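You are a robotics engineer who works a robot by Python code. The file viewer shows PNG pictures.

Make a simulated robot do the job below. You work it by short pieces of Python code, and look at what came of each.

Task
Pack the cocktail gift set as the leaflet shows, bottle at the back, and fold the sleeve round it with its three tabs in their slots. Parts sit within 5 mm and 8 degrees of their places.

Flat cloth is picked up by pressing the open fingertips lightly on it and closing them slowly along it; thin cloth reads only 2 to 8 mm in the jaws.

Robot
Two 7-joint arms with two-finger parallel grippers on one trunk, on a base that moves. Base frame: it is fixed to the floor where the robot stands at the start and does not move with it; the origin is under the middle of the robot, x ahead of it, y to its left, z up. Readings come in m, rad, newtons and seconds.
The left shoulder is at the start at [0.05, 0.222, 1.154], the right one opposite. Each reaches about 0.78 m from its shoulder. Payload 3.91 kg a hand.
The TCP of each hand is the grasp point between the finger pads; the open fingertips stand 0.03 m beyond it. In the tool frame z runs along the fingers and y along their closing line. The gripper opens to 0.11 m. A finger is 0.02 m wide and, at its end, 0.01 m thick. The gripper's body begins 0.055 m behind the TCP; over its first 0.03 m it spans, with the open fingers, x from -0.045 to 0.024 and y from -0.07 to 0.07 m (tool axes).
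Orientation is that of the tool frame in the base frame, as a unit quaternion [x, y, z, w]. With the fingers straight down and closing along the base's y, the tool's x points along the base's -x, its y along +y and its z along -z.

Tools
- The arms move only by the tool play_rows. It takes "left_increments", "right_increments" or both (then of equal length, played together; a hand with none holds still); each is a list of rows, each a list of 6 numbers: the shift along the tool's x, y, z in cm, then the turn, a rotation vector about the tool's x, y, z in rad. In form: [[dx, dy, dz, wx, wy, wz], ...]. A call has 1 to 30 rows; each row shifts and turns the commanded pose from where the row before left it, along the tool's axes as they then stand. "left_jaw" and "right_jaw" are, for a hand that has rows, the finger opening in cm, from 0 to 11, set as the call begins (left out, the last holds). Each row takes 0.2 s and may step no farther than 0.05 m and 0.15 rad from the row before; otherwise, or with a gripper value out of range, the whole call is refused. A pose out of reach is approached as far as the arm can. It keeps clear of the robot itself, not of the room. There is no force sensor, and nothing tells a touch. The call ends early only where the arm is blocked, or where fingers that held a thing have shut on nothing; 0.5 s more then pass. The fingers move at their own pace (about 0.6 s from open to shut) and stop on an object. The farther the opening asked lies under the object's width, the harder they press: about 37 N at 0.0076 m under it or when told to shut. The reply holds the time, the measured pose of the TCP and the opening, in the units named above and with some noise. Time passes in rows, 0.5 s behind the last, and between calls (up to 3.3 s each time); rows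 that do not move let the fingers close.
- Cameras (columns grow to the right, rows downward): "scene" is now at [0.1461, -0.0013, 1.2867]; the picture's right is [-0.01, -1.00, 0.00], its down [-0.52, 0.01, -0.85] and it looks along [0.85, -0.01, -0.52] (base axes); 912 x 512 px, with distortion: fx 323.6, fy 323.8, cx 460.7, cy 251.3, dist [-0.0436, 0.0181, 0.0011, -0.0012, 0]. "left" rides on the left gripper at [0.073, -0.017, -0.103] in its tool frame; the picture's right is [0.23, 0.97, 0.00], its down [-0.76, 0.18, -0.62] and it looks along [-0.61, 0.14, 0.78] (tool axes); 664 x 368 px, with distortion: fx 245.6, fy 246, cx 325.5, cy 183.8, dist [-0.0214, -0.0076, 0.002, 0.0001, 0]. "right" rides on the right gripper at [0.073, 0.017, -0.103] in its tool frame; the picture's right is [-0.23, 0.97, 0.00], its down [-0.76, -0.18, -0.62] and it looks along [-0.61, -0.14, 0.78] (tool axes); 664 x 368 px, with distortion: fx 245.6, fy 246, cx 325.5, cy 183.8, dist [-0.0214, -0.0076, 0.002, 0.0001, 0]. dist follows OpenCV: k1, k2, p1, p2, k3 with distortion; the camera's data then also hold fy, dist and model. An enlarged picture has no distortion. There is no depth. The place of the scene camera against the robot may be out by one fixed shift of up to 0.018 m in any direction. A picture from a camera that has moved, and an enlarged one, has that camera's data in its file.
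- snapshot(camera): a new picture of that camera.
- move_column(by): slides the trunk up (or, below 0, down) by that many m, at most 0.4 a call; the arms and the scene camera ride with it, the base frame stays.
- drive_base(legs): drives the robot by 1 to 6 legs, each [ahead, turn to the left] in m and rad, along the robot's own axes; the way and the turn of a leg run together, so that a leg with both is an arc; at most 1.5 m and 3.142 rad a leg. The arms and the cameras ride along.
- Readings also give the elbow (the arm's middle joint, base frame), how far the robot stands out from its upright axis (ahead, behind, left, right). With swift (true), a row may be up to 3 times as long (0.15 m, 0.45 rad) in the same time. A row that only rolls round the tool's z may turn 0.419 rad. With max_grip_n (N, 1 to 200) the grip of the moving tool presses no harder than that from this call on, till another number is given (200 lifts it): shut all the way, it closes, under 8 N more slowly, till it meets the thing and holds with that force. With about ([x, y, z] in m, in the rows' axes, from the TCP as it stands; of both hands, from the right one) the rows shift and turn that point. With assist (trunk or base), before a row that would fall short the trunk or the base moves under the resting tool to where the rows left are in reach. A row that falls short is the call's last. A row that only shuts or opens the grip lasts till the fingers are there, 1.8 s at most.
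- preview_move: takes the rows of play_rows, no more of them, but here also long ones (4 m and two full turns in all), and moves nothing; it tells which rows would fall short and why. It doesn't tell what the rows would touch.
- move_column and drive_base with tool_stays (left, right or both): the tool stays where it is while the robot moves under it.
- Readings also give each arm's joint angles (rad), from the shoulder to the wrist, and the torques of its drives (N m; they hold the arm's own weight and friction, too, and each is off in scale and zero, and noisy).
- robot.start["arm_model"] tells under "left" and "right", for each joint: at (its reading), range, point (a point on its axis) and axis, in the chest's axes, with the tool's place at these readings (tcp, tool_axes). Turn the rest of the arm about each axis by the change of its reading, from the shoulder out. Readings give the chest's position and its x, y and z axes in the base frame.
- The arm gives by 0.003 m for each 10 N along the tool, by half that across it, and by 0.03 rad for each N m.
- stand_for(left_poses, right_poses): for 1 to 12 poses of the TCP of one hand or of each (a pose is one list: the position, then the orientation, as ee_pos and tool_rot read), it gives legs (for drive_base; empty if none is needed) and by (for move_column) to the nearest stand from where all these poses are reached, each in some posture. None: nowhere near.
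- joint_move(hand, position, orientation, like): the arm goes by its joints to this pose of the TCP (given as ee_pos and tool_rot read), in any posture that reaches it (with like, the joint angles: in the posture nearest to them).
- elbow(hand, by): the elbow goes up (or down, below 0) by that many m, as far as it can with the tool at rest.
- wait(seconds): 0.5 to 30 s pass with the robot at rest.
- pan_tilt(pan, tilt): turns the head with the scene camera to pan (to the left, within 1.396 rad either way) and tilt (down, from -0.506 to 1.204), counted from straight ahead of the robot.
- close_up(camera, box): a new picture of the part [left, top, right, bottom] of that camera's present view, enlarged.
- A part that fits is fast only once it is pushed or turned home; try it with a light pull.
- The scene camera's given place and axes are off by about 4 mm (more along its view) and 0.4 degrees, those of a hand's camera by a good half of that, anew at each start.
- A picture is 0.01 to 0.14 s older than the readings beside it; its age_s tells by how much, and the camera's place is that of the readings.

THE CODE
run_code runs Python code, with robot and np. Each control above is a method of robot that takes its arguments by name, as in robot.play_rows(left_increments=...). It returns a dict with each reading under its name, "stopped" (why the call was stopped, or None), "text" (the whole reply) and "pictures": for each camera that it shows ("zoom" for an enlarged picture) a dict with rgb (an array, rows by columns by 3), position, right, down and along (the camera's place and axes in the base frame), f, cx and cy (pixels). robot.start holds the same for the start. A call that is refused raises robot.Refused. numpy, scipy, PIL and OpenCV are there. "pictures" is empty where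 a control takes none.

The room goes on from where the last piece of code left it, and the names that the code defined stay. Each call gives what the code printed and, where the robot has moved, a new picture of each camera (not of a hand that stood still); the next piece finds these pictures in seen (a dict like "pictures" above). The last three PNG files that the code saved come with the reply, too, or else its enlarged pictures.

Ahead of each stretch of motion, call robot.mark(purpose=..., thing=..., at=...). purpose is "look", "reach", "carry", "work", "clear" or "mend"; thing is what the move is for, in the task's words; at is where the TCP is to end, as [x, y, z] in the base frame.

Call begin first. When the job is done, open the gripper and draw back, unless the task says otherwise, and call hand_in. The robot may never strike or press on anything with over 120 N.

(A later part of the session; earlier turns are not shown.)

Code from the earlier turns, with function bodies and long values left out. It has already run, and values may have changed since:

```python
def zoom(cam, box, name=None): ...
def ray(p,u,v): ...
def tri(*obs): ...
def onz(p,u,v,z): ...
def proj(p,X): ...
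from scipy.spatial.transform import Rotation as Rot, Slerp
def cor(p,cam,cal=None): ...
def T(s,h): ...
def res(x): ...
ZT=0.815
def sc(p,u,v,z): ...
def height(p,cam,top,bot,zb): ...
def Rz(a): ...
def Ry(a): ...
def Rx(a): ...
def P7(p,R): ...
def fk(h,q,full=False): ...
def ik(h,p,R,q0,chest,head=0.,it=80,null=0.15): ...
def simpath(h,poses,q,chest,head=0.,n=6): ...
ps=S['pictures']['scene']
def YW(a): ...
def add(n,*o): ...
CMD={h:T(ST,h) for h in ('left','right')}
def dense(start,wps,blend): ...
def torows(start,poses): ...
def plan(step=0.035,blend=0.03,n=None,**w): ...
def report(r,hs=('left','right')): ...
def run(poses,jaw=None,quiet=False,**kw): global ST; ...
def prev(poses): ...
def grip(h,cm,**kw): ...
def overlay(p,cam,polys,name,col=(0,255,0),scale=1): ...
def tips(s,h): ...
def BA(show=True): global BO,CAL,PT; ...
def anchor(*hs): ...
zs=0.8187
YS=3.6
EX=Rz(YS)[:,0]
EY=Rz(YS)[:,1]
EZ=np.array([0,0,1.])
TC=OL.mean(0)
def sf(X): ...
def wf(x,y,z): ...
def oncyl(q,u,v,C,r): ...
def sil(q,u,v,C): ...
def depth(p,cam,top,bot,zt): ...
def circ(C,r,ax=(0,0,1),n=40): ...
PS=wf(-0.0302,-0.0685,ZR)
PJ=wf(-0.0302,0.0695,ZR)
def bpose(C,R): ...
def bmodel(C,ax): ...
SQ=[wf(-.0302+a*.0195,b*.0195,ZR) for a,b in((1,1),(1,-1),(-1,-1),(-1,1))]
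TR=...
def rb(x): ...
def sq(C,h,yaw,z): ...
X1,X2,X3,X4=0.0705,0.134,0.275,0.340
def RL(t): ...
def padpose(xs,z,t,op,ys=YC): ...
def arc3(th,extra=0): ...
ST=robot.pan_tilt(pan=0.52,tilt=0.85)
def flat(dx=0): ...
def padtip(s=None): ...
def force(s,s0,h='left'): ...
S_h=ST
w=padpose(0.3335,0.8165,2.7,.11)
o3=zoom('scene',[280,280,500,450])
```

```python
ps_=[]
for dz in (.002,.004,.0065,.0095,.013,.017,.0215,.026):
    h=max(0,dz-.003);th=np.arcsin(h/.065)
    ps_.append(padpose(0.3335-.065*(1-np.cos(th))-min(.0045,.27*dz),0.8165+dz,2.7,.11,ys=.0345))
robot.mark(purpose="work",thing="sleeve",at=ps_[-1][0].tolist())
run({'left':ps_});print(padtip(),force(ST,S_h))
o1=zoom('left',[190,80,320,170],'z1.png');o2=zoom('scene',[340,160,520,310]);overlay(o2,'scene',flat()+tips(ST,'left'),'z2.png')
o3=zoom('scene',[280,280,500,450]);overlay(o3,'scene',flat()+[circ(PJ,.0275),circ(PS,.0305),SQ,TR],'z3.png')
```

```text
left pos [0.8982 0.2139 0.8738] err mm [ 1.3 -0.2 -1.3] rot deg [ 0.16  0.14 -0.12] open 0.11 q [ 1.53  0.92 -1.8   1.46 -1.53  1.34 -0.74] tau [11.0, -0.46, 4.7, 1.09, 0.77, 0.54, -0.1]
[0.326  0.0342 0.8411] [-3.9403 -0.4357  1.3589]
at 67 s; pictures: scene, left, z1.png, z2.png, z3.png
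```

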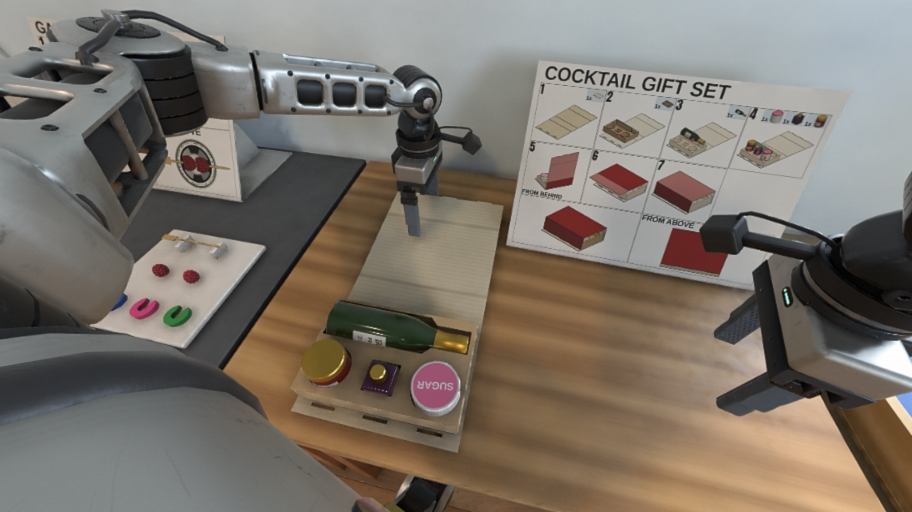

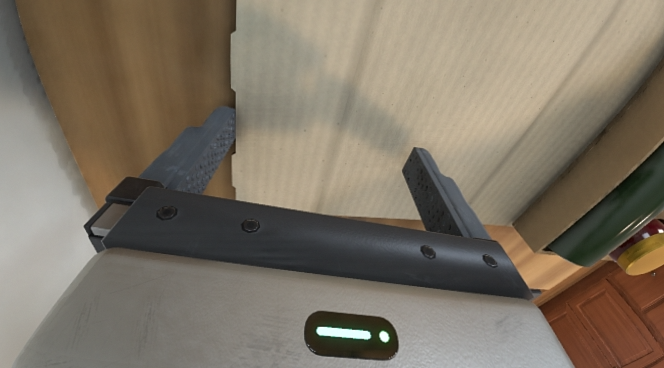

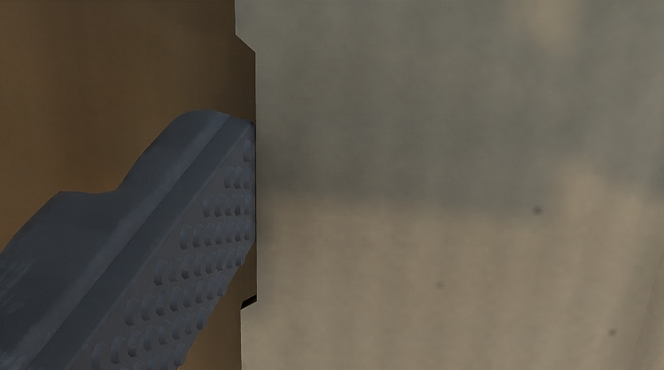

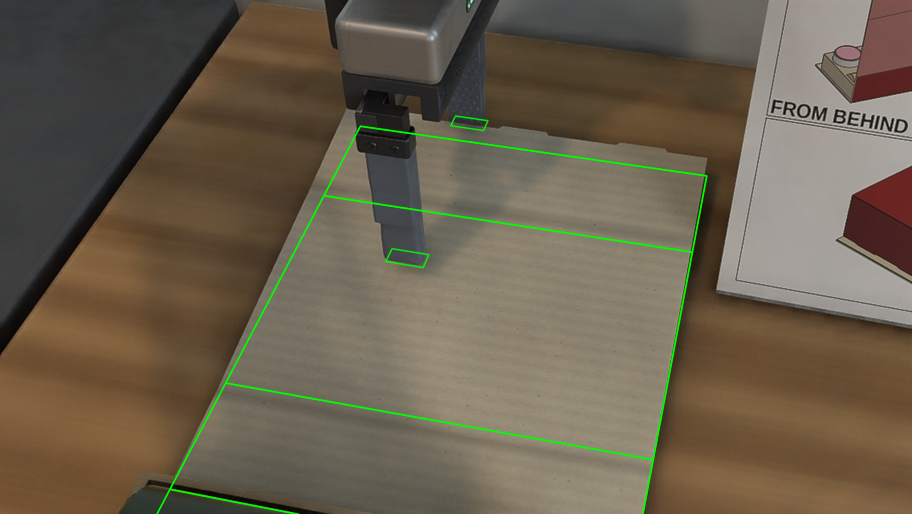

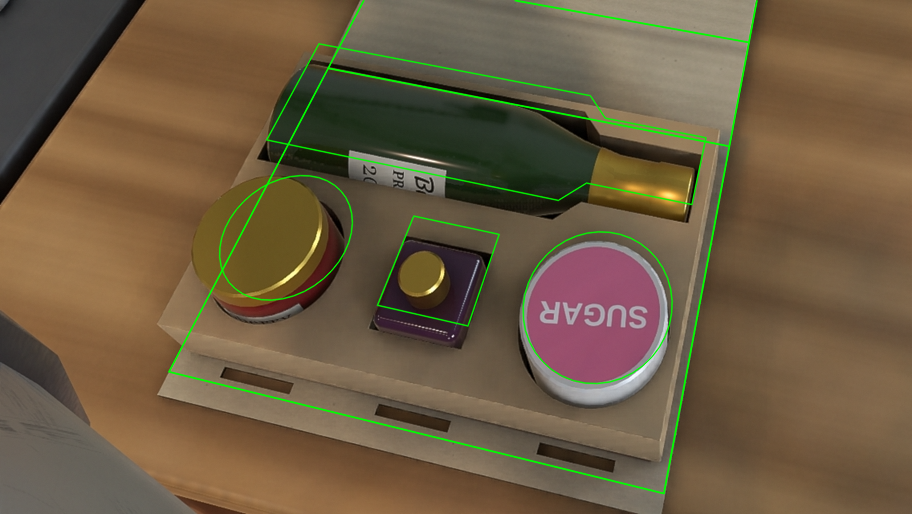

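```python
print([sf(sc(o3,*uv,zs)) for uv in((268,351),(421,388),(581,427))],[sf(sc(o3,*uv,zs)) for uv in((257,380),(412,418),(576,458))])
o4=zoom('left',[215,95,265,145],'z1.png')
DX=-0.0115
def U(th): return EX*np.cos(np.radians(th))+EZ*np.sin(np.radians(th))
def RR_(th,sk=0):
    x=U(th);z=EY;R=np.stack([x,np.cross(z,x),z],1);return R@Ry(-sk)
LB,LT,LF=X2-X1,X3-X2,X4-X3;ZH=0.821
def rgrip(a1,th,d=0.062,ys=-0.108+0.018,sk=0):
    tip=wf(X1+DX,ys,ZH)+LB*U(a1)+d*U(th);R=RR_(th,sk);return (tip-0.03*R[:,2],R)
ch=np.array(ST['chest position']);hd=np.arctan2(ST['chest axes'][0][1],ST['chest axes'][0][0]);print(ch,hd,T(ST,'right')[0],ST['right_joint angles'])
for sk in (0,):
    simpath('right',[T(ST,'right'),([.72,-.08,.96],Rx(50)@YW(-135)),rgrip(40,40,ys=-.135,sk=sk),rgrip(40,40,sk=sk),rgrip(90,90,sk=sk),rgrip(90,135,sk=sk),rgrip(90,180,sk=sk)],ST['right_joint angles'],ch,hd)
```

```text
[array([-0.0679,  0.0706,  0.    ]), array([-0.068 ,  0.0004,  0.    ]), array([-0.0683, -0.0697,  0.    ])] [array([-0.0796,  0.0695,  0.    ]), array([-0.0797, -0.0003,  0.    ]), array([-0.0797, -0.0708,  0.    ])]
[0.3498 0.0225 1.153 ] -0.24587606768828874 [ 0.6628 -0.2012  0.9693] [1.836, 0.752, -1.845, 2.126, -1.452, 1.393, -0.297]
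[ 0.72 -0.08  0.96] err 0.0000 minm 0.45 m 0.66 j3 [ 1.31  0.72 -1.49  1.86 -1.12  0.91 -0.14] elb [ 0.52 -0.44  1.09] wr [ 0.72 -0.23  1.08]
[0.793 0.008 0.902] err 0.0000 minm 0.62 m 0.62 j1 [ 0.84  0.22 -1.16  1.06 -0.64  1.13 -0.89] elb [ 0.55 -0.31  0.96] wr [ 0.81 -0.18  0.9 ]
[0.791 0.053 0.902] err 0.0000 minm 0.54 m 0.54 j1 [ 0.85  0.14 -1.21  1.05 -0.63  1.05 -0.89] elb [ 0.56 -0.28  0.96] wr [ 0.8  -0.14  0.9 ]
[0.695 0.047 0.946] err 0.0000 minm 0.59 m 0.79 j1 [ 0.67  0.39 -1.12  1.68 -0.88  0.83 -1.46] elb [ 0.5  -0.34  0.94] wr [ 0.71 -0.14  0.95]
[0.651 0.044 0.928] err 0.0000 minm 0.71 m 0.71 j3 [ 0.41  0.38 -0.94  1.8  -1.13  0.92 -2.15] elb [ 0.44 -0.33  0.9 ] wr [ 0.66 -0.15  0.93]
[0.633 0.043 0.884] err 0.0000 minm 0.02 m 0.02 j6 [ 0.08  0.15 -0.6   1.74 -1.44  1.26 -2.98] elb [ 0.38 -0.25  0.86] wr [ 0.64 -0.15  0.88]
at 67 s; pictures: z1.png
```

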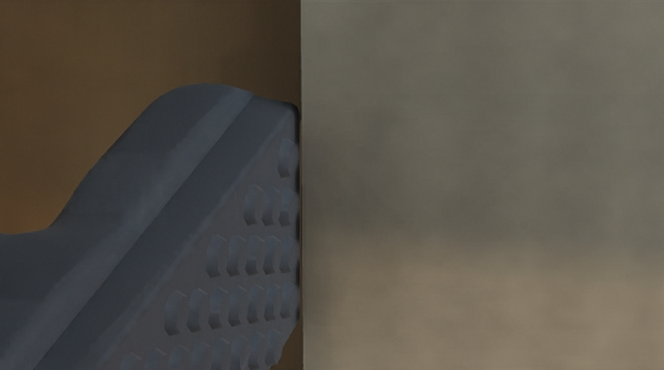

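```python
rp=rgrip(48,45,ys=-.15)
pp=plan(right=[([.73,-.08,.955],Rx(50)@YW(-135)),rp],step=0.04,blend=.04);n=len(pp['right']);print(n)
x0,z0=0.0573-0.0013,0.820+0.0013;L0=0.2695;a0=np.arcsin((0.8425-z0)/L0);print(x0+L0*np.cos(a0))
v=np.minimum(1,np.minimum(np.arange(n)+.8,n-np.arange(n)-.2)/2.2);f=np.cumsum(v)/v.sum()
pp['left']=[]
for s in f:
    a=a0+(np.radians(42)-a0)*s;L=L0-0.007*s**.8
    pp['left'].append(padpose(x0+L*np.cos(a),z0+L*np.sin(a),2.7,.11,ys=.0345))
r=prev(pp)
if 'every row' in r['text']:
    robot.mark(purpose="work",thing="sleeve",at=pp['left'][-1][0].tolist())
    r=run(pp,jaw={'right':5.5});print(padtip(),force(ST,S_h),r['right_elbow'])
o1=zoom('left',[190,80,320,170],'z1.png')
```

```text
15
0.32466486558536084
every row is in reach
right pos [ 0.7847 -0.0085  0.9126] err mm [ 0.1 -0.6  0.6] rot deg [ 0.22 -0.18 -0.09] open 0.055 q [ 0.88  0.3  -1.23  1.15 -0.55  1.1  -0.99] tau [12.6, -1.34, 3.42, 3.53, 0.83, 0.12, 0.02]
left pos [0.8223 0.2091 1.031 ] err mm [-1.  -0.4  1.5] rot deg [-0.01  0.3  -0.11] open 0.11 q [ 1.81  1.1  -1.65  1.84 -1.39  1.7  -0.52] tau [8.69, -3.15, 5.18, -0.67, 0.21, -0.04, -0.05]
[0.2499 0.0341 0.9982] [ 3.4244 -6.3734 -7.1431] [0.5473, -0.3288, 0.9762]
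at 70 s; pictures: scene, right, left, z1.png
```

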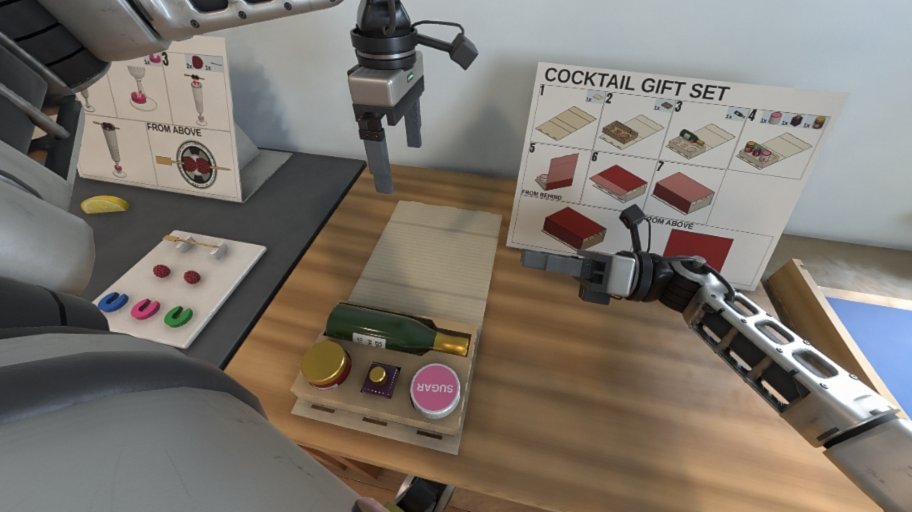

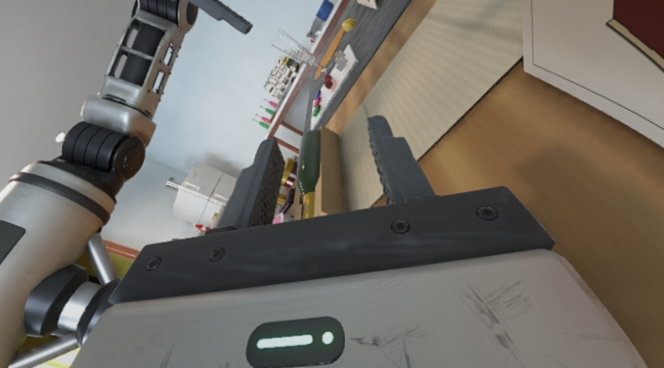

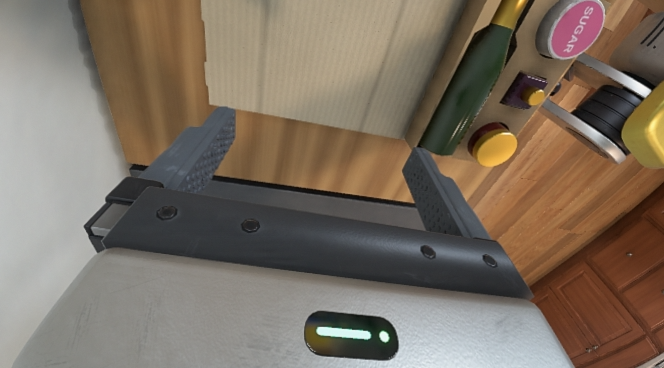

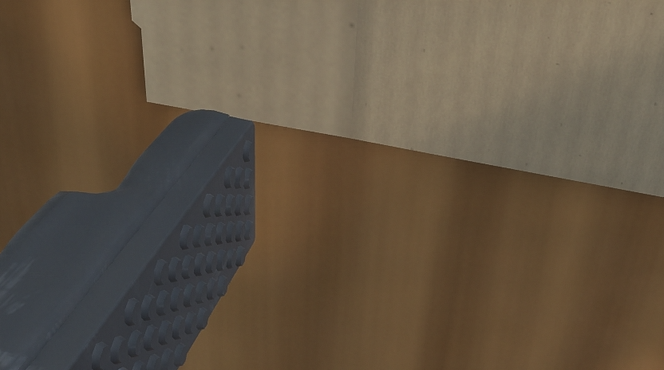

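```python
q1=zoom('right',[400,20,560,180],'z1.png')
o2=zoom('scene',[340,160,520,310]);overlay(o2,'scene',flat(DX),'z2.png')
o3=zoom('scene',[280,280,500,450],'z3.png')
```

```text
at 70 s; pictures: z1.png, z2.png, z3.png
```

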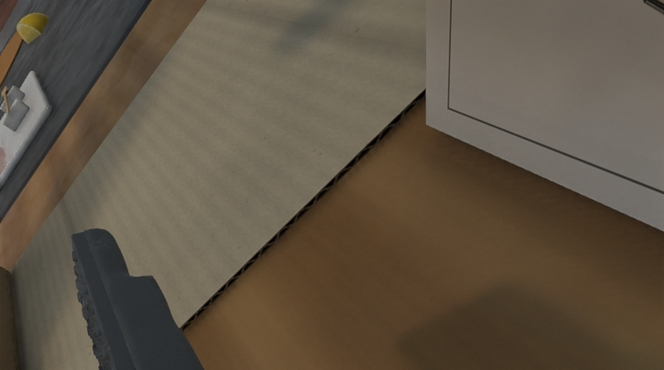

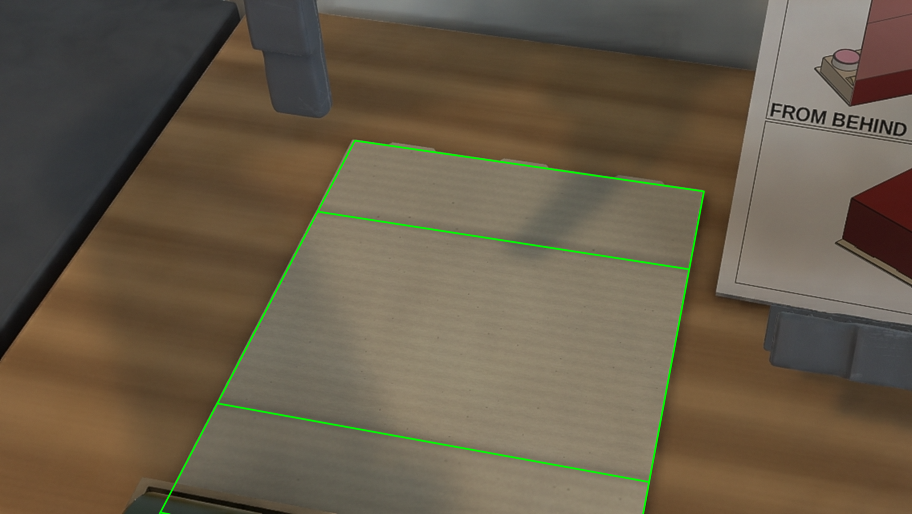

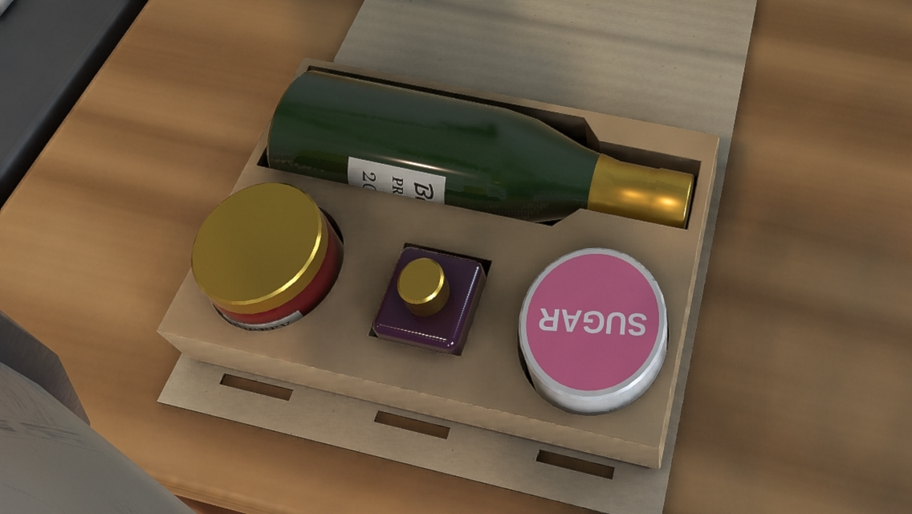

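```python
sl=np.array([sf(sc(o3,*uv,zs)) for uv in((256,387),(412,424.5),(575,464.5))]);print(sl);DX=sl[:,0].mean()+0.0681;print(DX)
pS=seen['scene']
LA=sc(o2,716,293,ZT+.002);LBp=sc(pS,758,293,ZT+.002);LTp=tri((cor(pS,'scene'),538.5,62),(cor(ps,'scene'),431,142))[0]
nL=np.cross(LBp-LA,LTp-LA);nL/=np.linalg.norm(nL);nL*=-np.sign(nL[0]);print(sf(LA),sf(LBp),sf(LTp),nL)
def handpts(p,R,op,side=1):
    g={'cam':[(x,side*.017+y,z) for x in(.06,.105) for y in(-.022,.022) for z in(-.09,-.135)],
       'body':[(x,y,z) for x in(-.024,.024) for y in(-.058,.058) for z in(-.055,-.11)]+[(-.045,y,z) for y in(-.02,.02) for z in(-.055,-.11)],
       'rack':[(x,s*(op/2+.018),z) for x in(-.013,.013) for s in(-1,1) for z in(-.04,-.07)],
       'tip':[(x,s*(op/2+y),z) for x in(-.01,.01) for s in(-1,1) for y,z in((.009,.03),(.014,.005))]}
    return {k:p+np.array(v)@R.T for k,v in g.items()}
def clear(p,R,op):
    H=handpts(p,R,op);return {k:(round(float(v[:,2].min()-.8195)*1000),round(float(((v-LA)@nL).min())*1000)) for k,v in H.items()},'wrist',round((p-.19*R[:,2])[2]-.8195,3)
def under(xs,ys,z,sk=40,tilt=12):
    R=Rz(-sk)@RR_(0)@Rx(-tilt);return (wf(xs,ys,z)-.055*R[:,1]-.03*R[:,2],R)
u0=under(.226,-.121,.8195+.0115);u1=under(.232,-.086,.8195+.0115);print(u0[1])
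g50=rgrip(50,50,d=.062-.008)
for k in(u0,u1,g50):print(k[0],clear(*k,.11))
D,_=dense(u1,[g50],0)
for x in D[::100]:
    R=Rot.from_quat(x[3:]).as_matrix();print(clear(x[:3],R,.11),sf(x[:3]+.055*R[:,1]+.03*R[:,2]))
simpath('right',[T(ST,'right'),u0,u1,g50],ST['right_joint angles'],ch,hd)
```

```text
[[-0.0821  0.0694  0.    ]
 [-0.0818 -0.0007  0.    ]
 [-0.0818 -0.0708  0.    ]]
-0.01382010296616687
[ 0.2502 -0.1248 -0.0017] [ 0.2339 -0.554  -0.0017] [ 0.3828 -0.1312  0.2684] [-0.8973 -0.0222  0.4409]
[[ 0.8049 -0.1234  0.5805]
 [-0.5934 -0.1673  0.7873]
 [ 0.     -0.9781 -0.2079]]
[0.8508 0.0416 0.891 ] ({'cam': (52, 34), 'body': (26, 64), 'rack': (8, 57), 'tip': (3, 18)}, 'wrist', np.float64(0.111))
[0.8546 0.0769 0.891 ] ({'cam': (52, 30), 'body': (26, 59), 'rack': (8, 53), 'tip': (3, 14)}, 'wrist', np.float64(0.111))
[0.7678 0.0512 0.911 ] ({'cam': (112, 80), 'body': (36, 82), 'rack': (35, 71), 'tip': (39, 78)}, 'wrist', np.float64(0.092))
({'cam': (52, 30), 'body': (26, 59), 'rack': (8, 53), 'tip': (3, 14)}, 'wrist', np.float64(0.111)) [ 0.232  -0.086   0.0123]
({'cam': (55, 30), 'body': (23, 60), 'rack': (7, 53), 'tip': (4, 20)}, 'wrist', np.float64(0.103)) [ 0.2262 -0.0881  0.0161]
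({'cam': (60, 32), 'body': (21, 61), 'rack': (7, 53), 'tip': (7, 26)}, 'wrist', np.float64(0.096)) [ 0.2203 -0.0897  0.0206]
({'cam': (65, 35), 'body': (20, 62), 'rack': (8, 53), 'tip': (10, 33)}, 'wrist', np.float64(0.09)) [ 0.2142 -0.0907  0.0257]
({'cam': (73, 40), 'body': (20, 63), 'rack': (11, 54), 'tip': (14, 41)}, 'wrist', np.float64(0.087)) [ 0.2076 -0.0913  0.0313]
({'cam': (81, 47), 'body': (22, 66), 'rack': (15, 56), 'tip': (20, 50)}, 'wrist', np.float64(0.085)) [ 0.2004 -0.0914  0.0374]
({'cam': (91, 56), 'body': (25, 70), 'rack': (20, 60), 'tip': (26, 59)}, 'wrist', np.float64(0.085)) [ 0.1925 -0.0911  0.0438]
({'cam': (101, 68), 'body': (30, 76), 'rack': (27, 65), 'tip': (32, 68)}, 'wrist', np.float64(0.087)) [ 0.1838 -0.0906  0.0503]
({'cam': (112, 80), 'body': (36, 82), 'rack': (35, 71), 'tip': (39, 78)}, 'wrist', np.float64(0.092)) [ 0.1743 -0.09    0.057 ]
[0.851 0.042 0.891] err 0.0000 minm 0.69 m 0.69 j1 [ 1.01  0.29 -1.56  1.45 -0.38 -0.03 -0.13] elb [ 0.57 -0.33  1.  ] wr [ 0.74 -0.11  0.93]
[0.855 0.077 0.891] err 0.0000 minm 0.59 m 0.59 j1 [ 1.02  0.18 -1.58  1.38 -0.36 -0.07 -0.15] elb [ 0.58 -0.3   1.  ] wr [ 0.74 -0.07  0.93]
[0.768 0.051 0.911] err 0.0000 minm 0.61 m 0.61 j1 [ 0.79  0.21 -1.17  1.22 -0.71  0.99 -0.98] elb [ 0.54 -0.3   0.95] wr [ 0.78 -0.14  0.91]
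at 70 s; pictures: none, as the robot has not moved
```

```python
u0=under(.222,-.122,.8195+.012,35,13);u1=under(.229,-.086,.8195+.012,35,13);print(clear(*u0,.11),clear(*u1,.11))
XE=0.3384+DX
pp=plan(left=[padpose(XE+.008,0.86,2.3,.11,ys=.0345),padpose(XE+.006,0.8225,2.3,.11,ys=.0345)],right=[under(.215,-.135,.8195+.035,30,13),u0],blend=.015,step=.028)
pp['left']+=[padpose(XE+.005,0.8185,2.3,.11,ys=.0345),padpose(XE+.003,0.8168,2.4,.11,ys=.0345)];pp['right']+=[u0,u0]
r=prev(pp)
if 'every row' in r['text']:
    robot.mark(purpose="mend",thing="sleeve",at=pp['left'][-1][0].tolist())
    r=run(pp,jaw={'right':11});print(padtip(),force(ST,S_h),r['right_elbow'],clear(*T(ST,'right'),.11))
o1=zoom('left',[190,80,320,170],'z1.png');q1=zoom('right',[340,50,520,190],'z2.png');o2=zoom('scene',[400,170,600,330],'z3.png')
```

```text
({'cam': (55, 27), 'body': (28, 61), 'rack': (10, 56), 'tip': (3, 21)}, 'wrist', np.float64(0.115)) ({'cam': (55, 21), 'body': (28, 56), 'rack': (10, 51), 'tip': (3, 16)}, 'wrist', np.float64(0.115))
every row is in reach
left pos [0.9009 0.214  0.853 ] err mm [ 1.4 -0.2  3.9] rot deg [ 0.   -0.37 -0.11] open 0.11 q [ 1.5   0.9  -1.83  1.43 -1.55  1.28 -0.74] tau [8.41, -0.41, 3.0, 0.96, 0.69, 0.51, -0.05]
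right pos [0.8497 0.0417 0.8905] err mm [ 1.   1.3 -1.3] rot deg [ 0.06 -0.13  0.03] open 0.1096 q [ 1.05  0.29 -1.58  1.41 -0.45  0.09 -0.05] tau [12.26, -1.74, 4.39, 2.49, 0.11, 0.08, -0.06]
[0.3292 0.034  0.8211] [-3.6161 -0.1956 -4.5765] [0.5728, -0.3322, 1.0039] ({'cam': (53, 25), 'body': (27, 60), 'rack': (9, 55), 'tip': (2, 20)}, 'wrist', np.float64(0.113))
at 74 s; pictures: scene, right, left, z1.png, z2.png, z3.png
```

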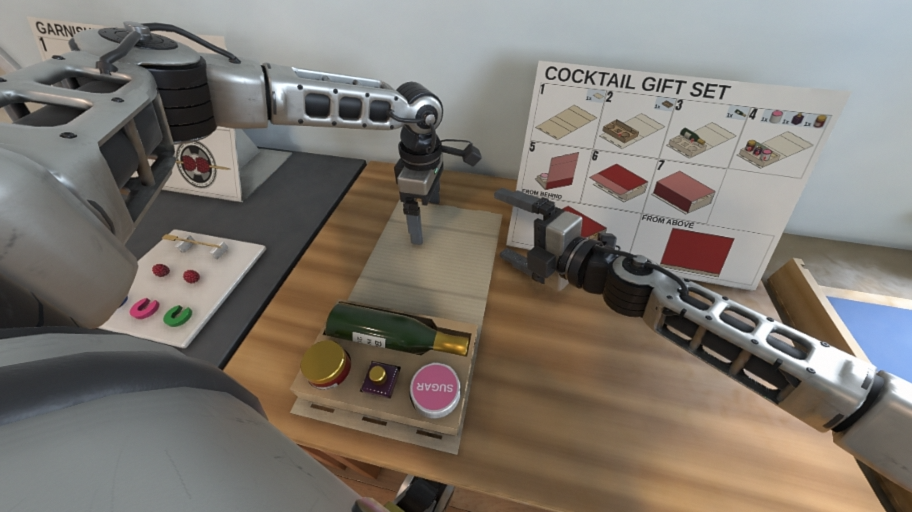

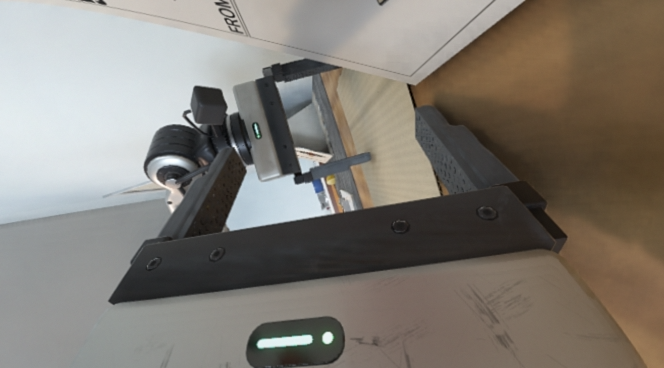

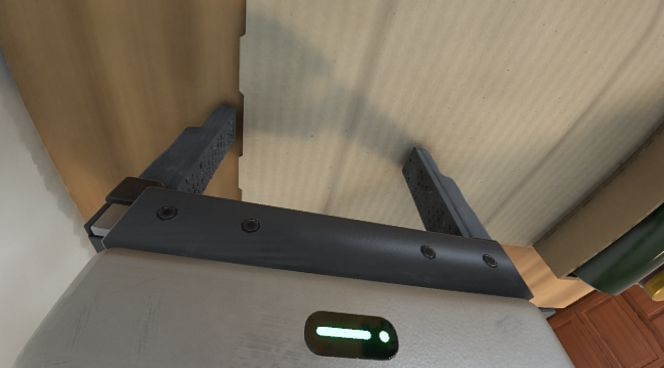

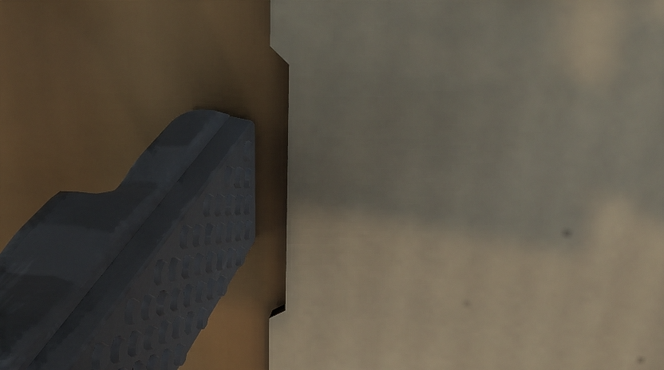

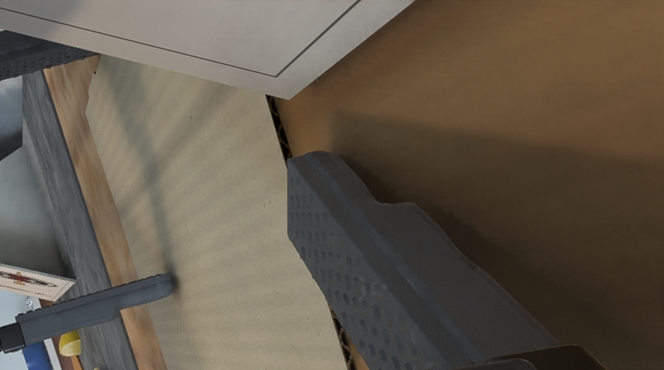

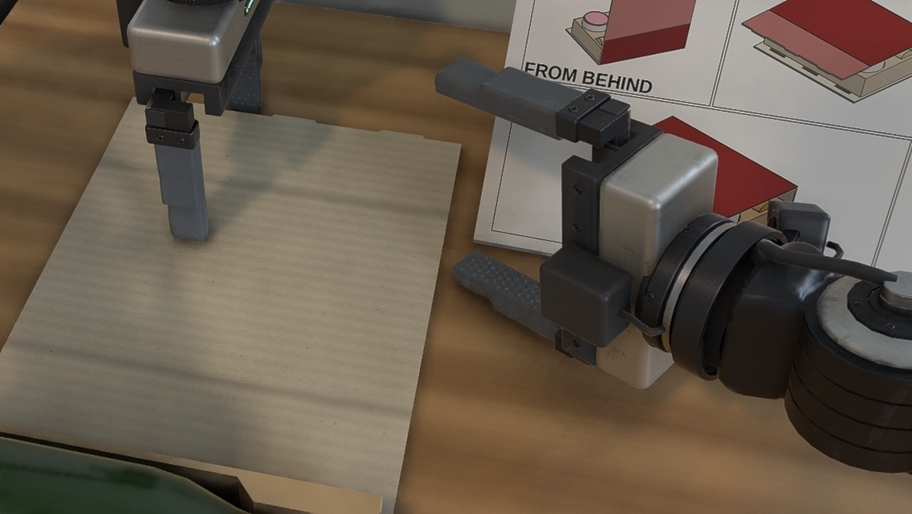

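```python
xs0=XE-0.004
ps_=[padpose(XE+.0005,0.8166,2.5,.11,ys=.0345),padpose(XE-.002,0.8165,2.6,.11,ys=.0345),padpose(xs0,0.8165,2.6,.11,ys=.0345)]
for dz in (.002,.004,.0065,.0095,.013,.017,.022,.027,.032):
    ps_.append(padpose(xs0-.27*dz,0.8165+dz,2.6,.11,ys=.0345))
robot.mark(purpose="work",thing="sleeve",at=ps_[-1][0].tolist())
run({'left':ps_});print(padtip(),force(ST,S_h))
o1=zoom('left',[190,80,320,170],'z1.png');q1=zoom('right',[340,50,520,190],'z2.png');o2=zoom('scene',[400,170,600,330],'z3.png')
```

```text
left pos [0.8834 0.2131 0.8822] err mm [-0.6 -0.2  1.2] rot deg [ 0.25 -0.16  0.04] open 0.11 q [ 1.55  0.96 -1.81  1.54 -1.54  1.35 -0.69] tau [10.87, -0.74, 5.08, 1.05, 0.55, 0.3, -0.04]
[0.3114 0.0345 0.8499] [-2.7204 -1.1889  0.4653]
at 76 s; pictures: scene, left, z1.png, z2.png, z3.png
```

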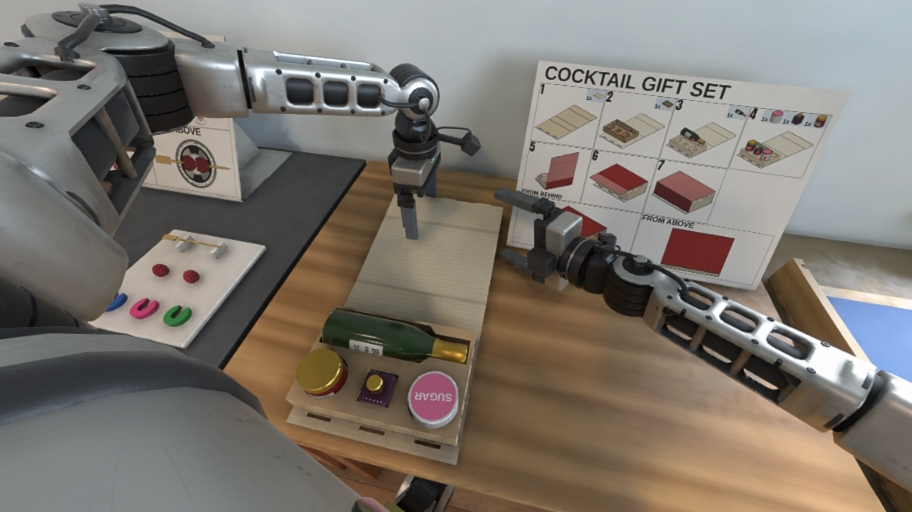

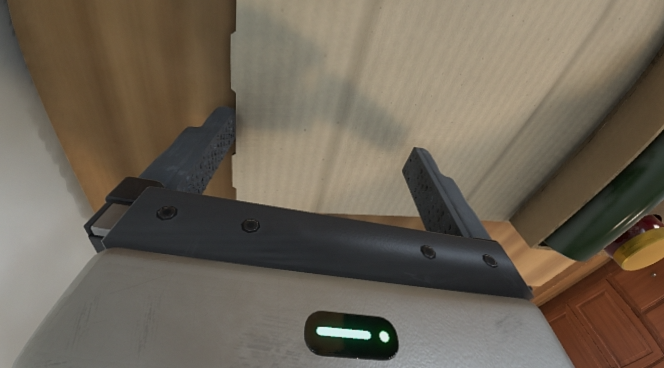

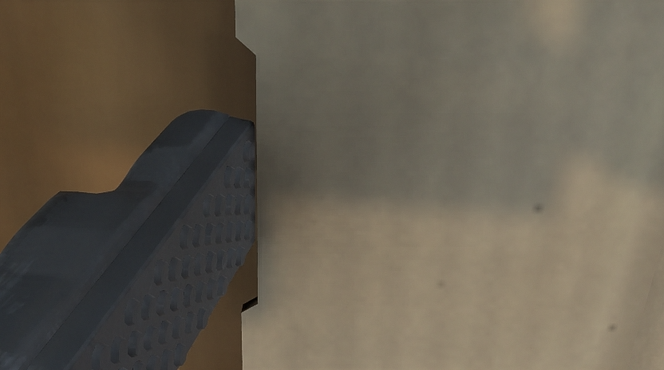

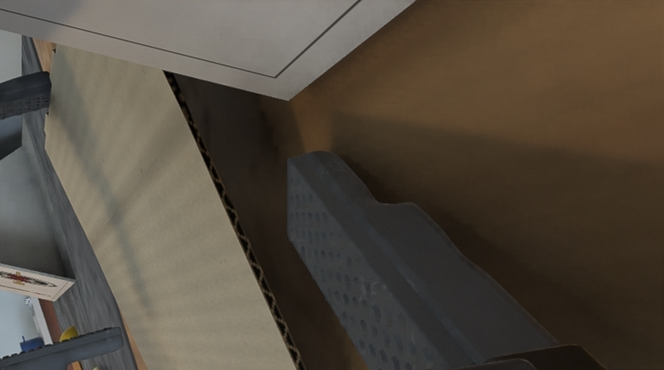

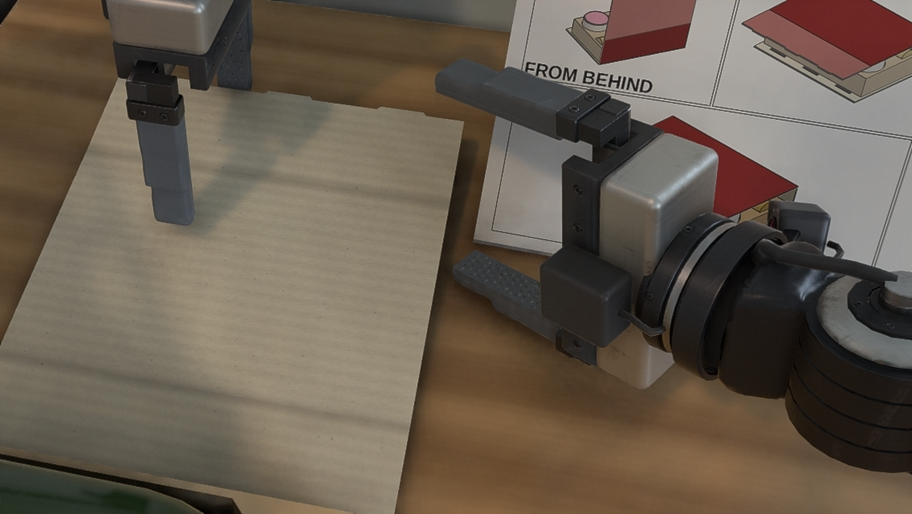

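```python
u1=under(.227,-.086,.8195+.0135,35,12)
robot.mark(purpose="reach",thing="sleeve",at=u1[0].tolist())
run(plan(right=[u1],n=4))
q1=zoom('right',[340,50,520,190],'z1.png');o2=zoom('scene',[400,170,600,330],'z2.png');o3=zoom('scene',[270,295,490,475],'z3.png')
```

```text
right pos [0.8522 0.0754 0.8936] err mm [ 1.3 -0.4  0.6] rot deg [-0.3   0.02  0.14] open 0.11 q [ 1.04  0.19 -1.59  1.35 -0.45  0.05 -0.05] tau [12.3, -2.97, 4.53, 2.95, 0.18, 0.0, 0.01]
at 77 s; pictures: scene, right, z1.png, z2.png, z3.png
```

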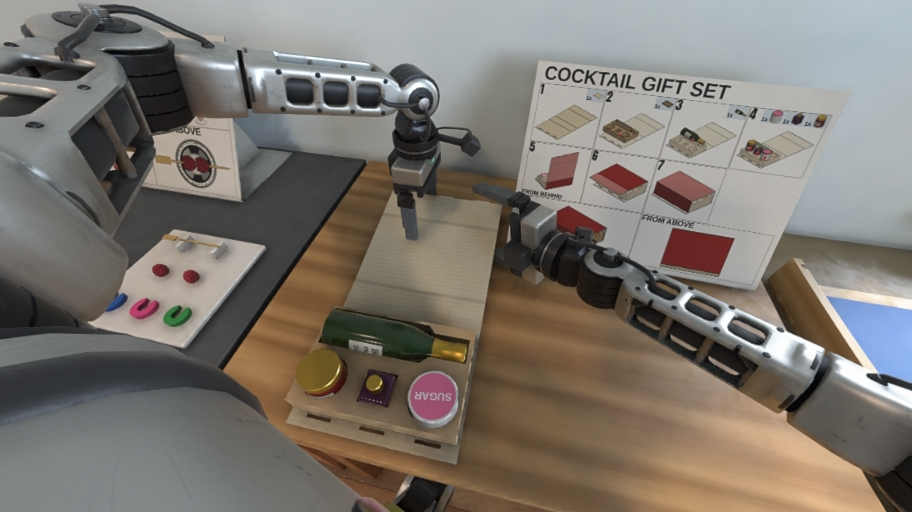

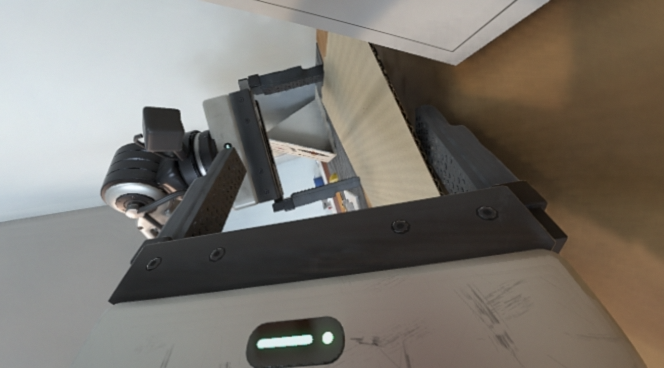

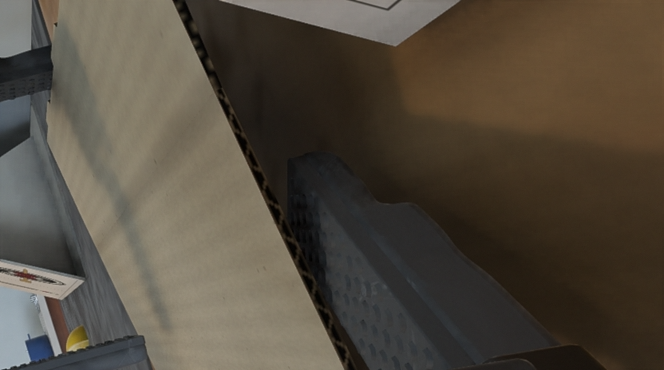

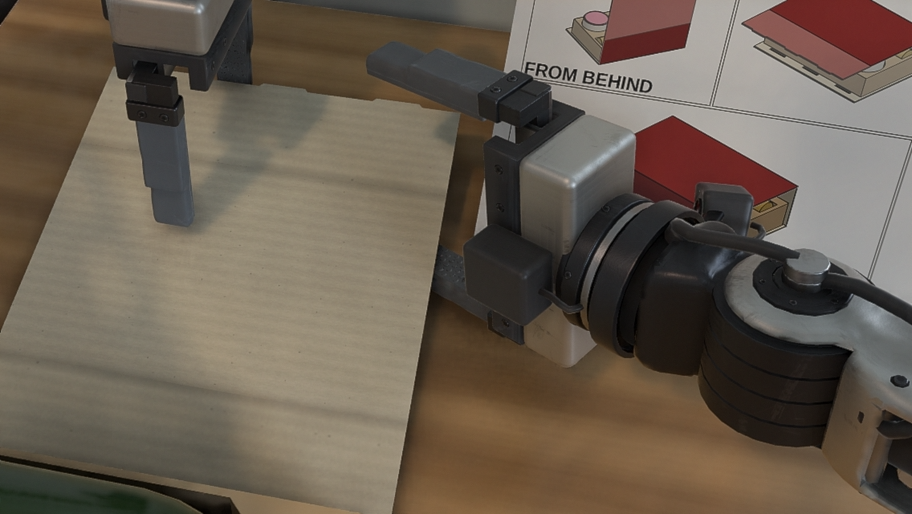

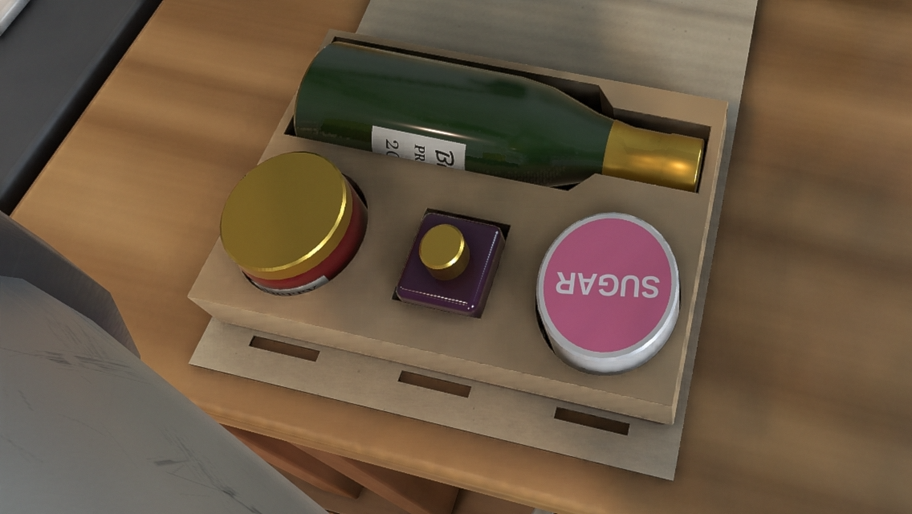

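```python
sl=np.array([sf(sc(o3,*uv,zs)) for uv in((284,348.5),(434.5,383.5),(592,421))]);print(sl);DX=sl[:,0].mean()+0.0681;DY=sl[:,1].mean()-.0004;print(DX,DY)
DG=0.055
g50=rgrip(50,50,d=DG,ys=-.108+DY+.018);print(clear(*g50,.11))
xt=padtip()[0]
pl_=plan(left=[padpose(xt+.012,0.856,2.6,.11,ys=.0345),padpose(xt+.005,0.93,0,.11,ys=.06),([.84,.37,1.01],YW(50)),([0.78,0.40,1.02],YW(0))],blend=.02,step=.04)['left']
pr_=plan(right=[g50],step=.028)['right']
print(len(pl_),len(pr_))
k=max(6,len(pl_)-len(pr_));pr_=[CMD['right']]*k+pr_;pl_=pl_+[pl_[-1]]*(len(pr_)-len(pl_))
for (a,Ra),(b,Rb_) in zip(pl_,pr_):
    t=sf(b+.055*Rb_[:,1]+.03*Rb_[:,2]);al=np.arctan2(t[2],t[0]-X1-DX);print(sf(a),round(np.degrees(al)),round(.27*np.sin(al),3))
pp={'left':pl_,'right':pr_};r=prev(pp)
```

```text
[[-0.0934  0.0687  0.    ]
 [-0.0925 -0.0015  0.    ]
 [-0.0918 -0.0717  0.    ]]
-0.02448140474472925 -0.0018911553953070634
({'cam': (113, 89), 'body': (37, 91), 'rack': (35, 80), 'tip': (40, 88)}, 'wrist', np.float64(0.092))
16 14
[0.2652 0.0364 0.0726] 5 0.021
[0.2656 0.046  0.1019] 5 0.021
[0.2609 0.0605 0.1367] 5 0.021
[0.2548 0.0827 0.1498] 5 0.021
[0.2483 0.1063 0.1586] 5 0.021
[0.2418 0.1299 0.1675] 5 0.021
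[0.2353 0.1536 0.1763] 5 0.023
[0.2288 0.1772 0.1851] 6 0.026
[0.2215 0.1949 0.1916] 7 0.031
[0.2126 0.2005 0.1933] 8 0.036
[0.2037 0.2057 0.1949] 9 0.042
[0.1948 0.2108 0.1964] 10 0.048
[0.1858 0.216  0.1979] 12 0.056
[0.1769 0.2212 0.1995] 14 0.064
[0.1696 0.2255 0.2007] 16 0.073
[0.1663 0.2274 0.2013] 18 0.082
[0.1663 0.2274 0.2013] 20 0.093
[0.1663 0.2274 0.2013] 23 0.104
[0.1663 0.2274 0.2013] 25 0.114
[0.1663 0.2274 0.2013] 26 0.118
every row is in reach
at 77 s; pictures: scene
```

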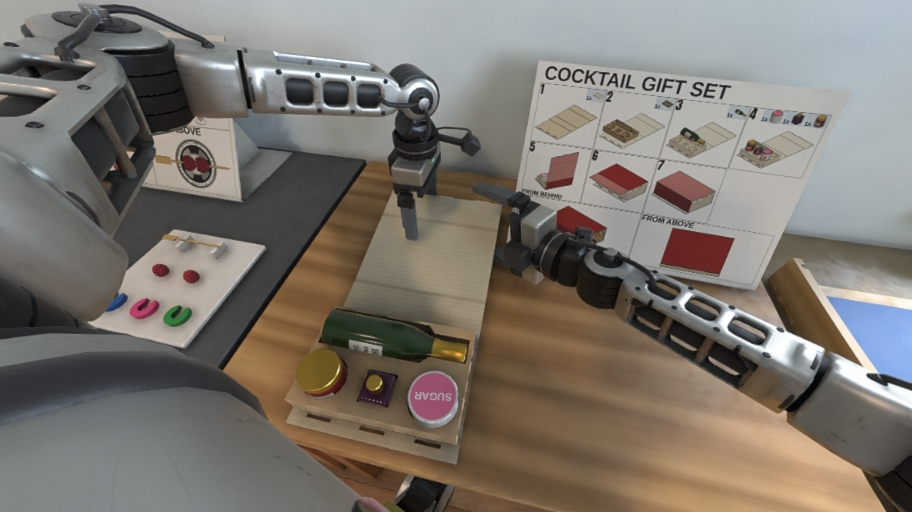

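```python
TC0,YS0=TC.copy(),YS
TC=wf(DX,DY,zs);YS=4.3;EX=Rz(YS)[:,0];EY=Rz(YS)[:,1];DX=0
g50=rgrip(50,50,d=DG)
pr_=plan(right=[g50],n=14)['right'];pp={'left':pl_,'right':[CMD['right']]*k+pr_}
robot.mark(purpose="work",thing="sleeve",at=g50[0].tolist())
r=run(pp);print(r['right_elbow'],clear(*T(ST,'right'),.11))
def chain(a1,th,ph,ys):
    A=wf(X1,ys,zs);B=A+LB*U(a1);C=B+LT*U(th);return [A,B,C,C+LF*U(ph)]
def cmodel(a1,th,ph):
    l,r=chain(a1,th,ph,.108),chain(a1,th,ph,-.108);return [l+r[::-1],[l[1],r[1]],[l[2],r[2]]]
o2=zoom('scene',[270,90,620,470]);overlay(o2,'scene',cmodel(26,26,26),'z2.png')
```

```text
left pos [0.7816 0.4    1.0206] err mm [1.6 0.  0.6] rot deg [ 0.    0.23 -0.11] open 0.11 q [ 1.78  1.64 -1.57  1.88 -1.52  1.78 -2.66] tau [4.29, -3.24, 5.04, -0.11, 0.16, 0.02, -0.06]
right pos [0.7602 0.0508 0.912 ] err mm [1.  0.3 0.2] rot deg [ 0.04 -0.08 -0.17] open 0.1101 q [ 0.81  0.23 -1.21  1.26 -0.67  0.96 -1.  ] tau [10.78, -2.41, 3.16, 4.51, 0.98, 0.37, 0.01]
[0.5436, -0.3071, 0.9543] ({'cam': (113, 86), 'body': (37, 88), 'rack': (36, 78), 'tip': (41, 86)}, 'wrist', np.float64(0.092))
at 82 s; pictures: scene, right, left, z2.png
```

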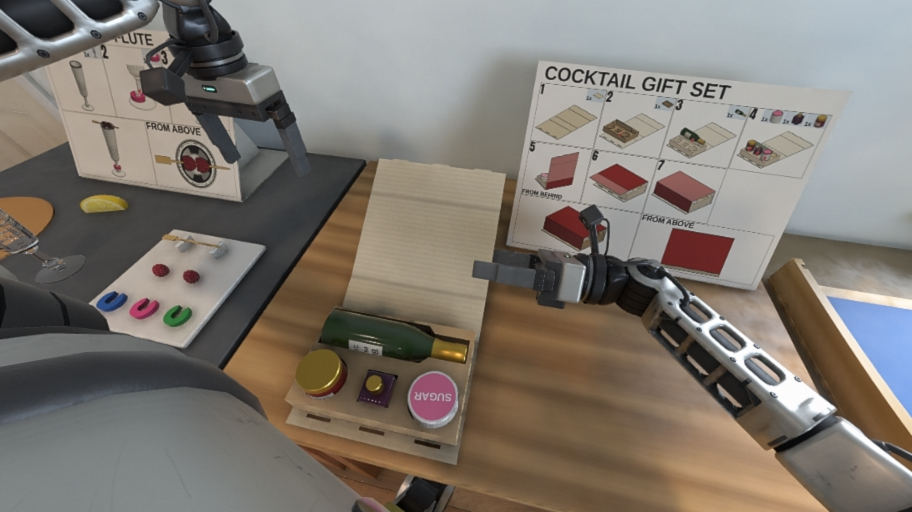

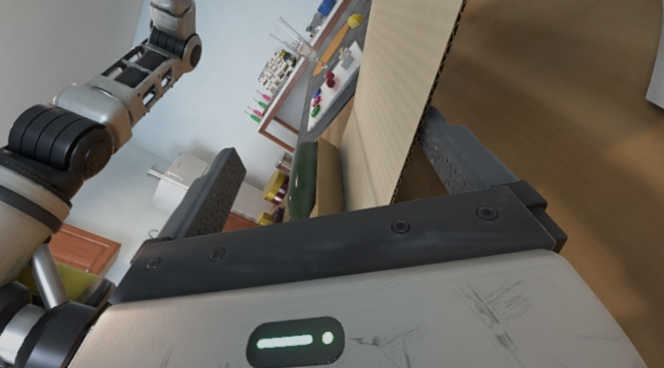

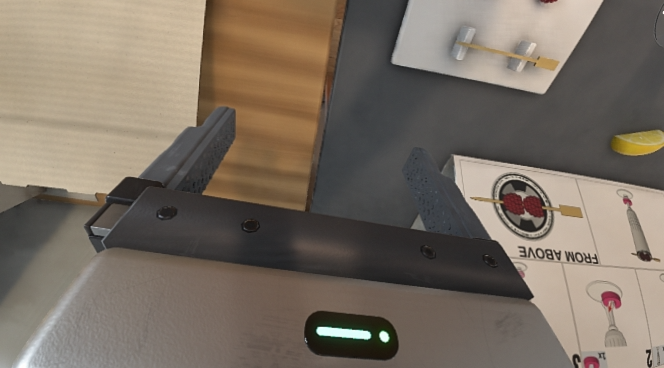

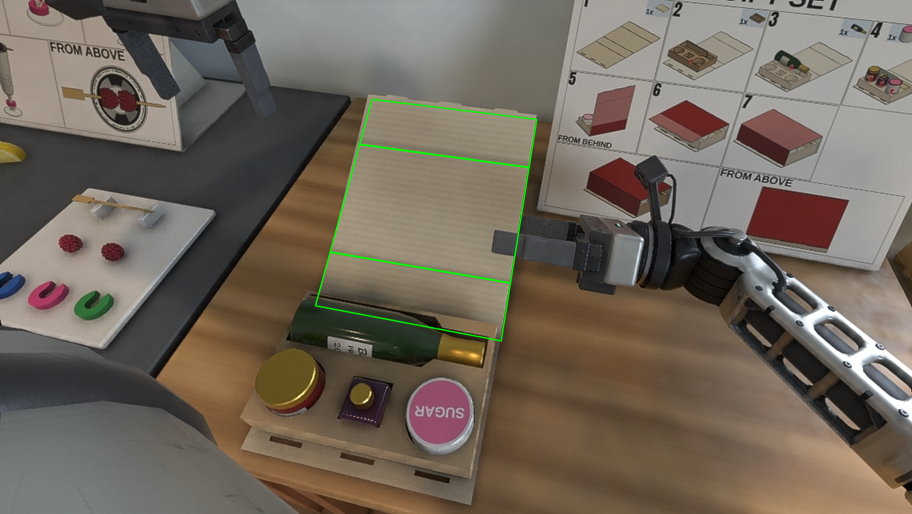

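```python
S_r=ST
robot.mark(purpose="work",thing="sleeve",at=g50[0].tolist())
r=grip('right',0,max_grip_n=7.5);print(force(ST,S_r,'right'))
o2=zoom('scene',[240,60,620,470]);overlay(o2,'scene',cmodel(50,50,50)+[SQ],'z2.png')
q1=zoom('right',[220,0,480,220]);overlay(q1,'right',[[chain(50,50,50,-.108)[i] for i in(0,1,2)],[chain(50,50,50,y)[1] for y in(.108,-.108)],[chain(50,50,50,y)[0] for y in(.108,-.108)]],'z1.png',scale=1.4)
```

```text
right pos [0.7599 0.0506 0.9094] err mm [ 0.7  0.1 -2.4] rot deg [-0.07  0.02 -0.13] open 0.033 q [ 0.81  0.23 -1.21  1.25 -0.67  0.96 -1.  ] tau [11.09, -2.99, 3.37, 4.31, 0.93, 0.27, -0.01]
[1.3157 1.5432 0.0361]
at 87 s; pictures: scene, right, z2.png, z1.png
```

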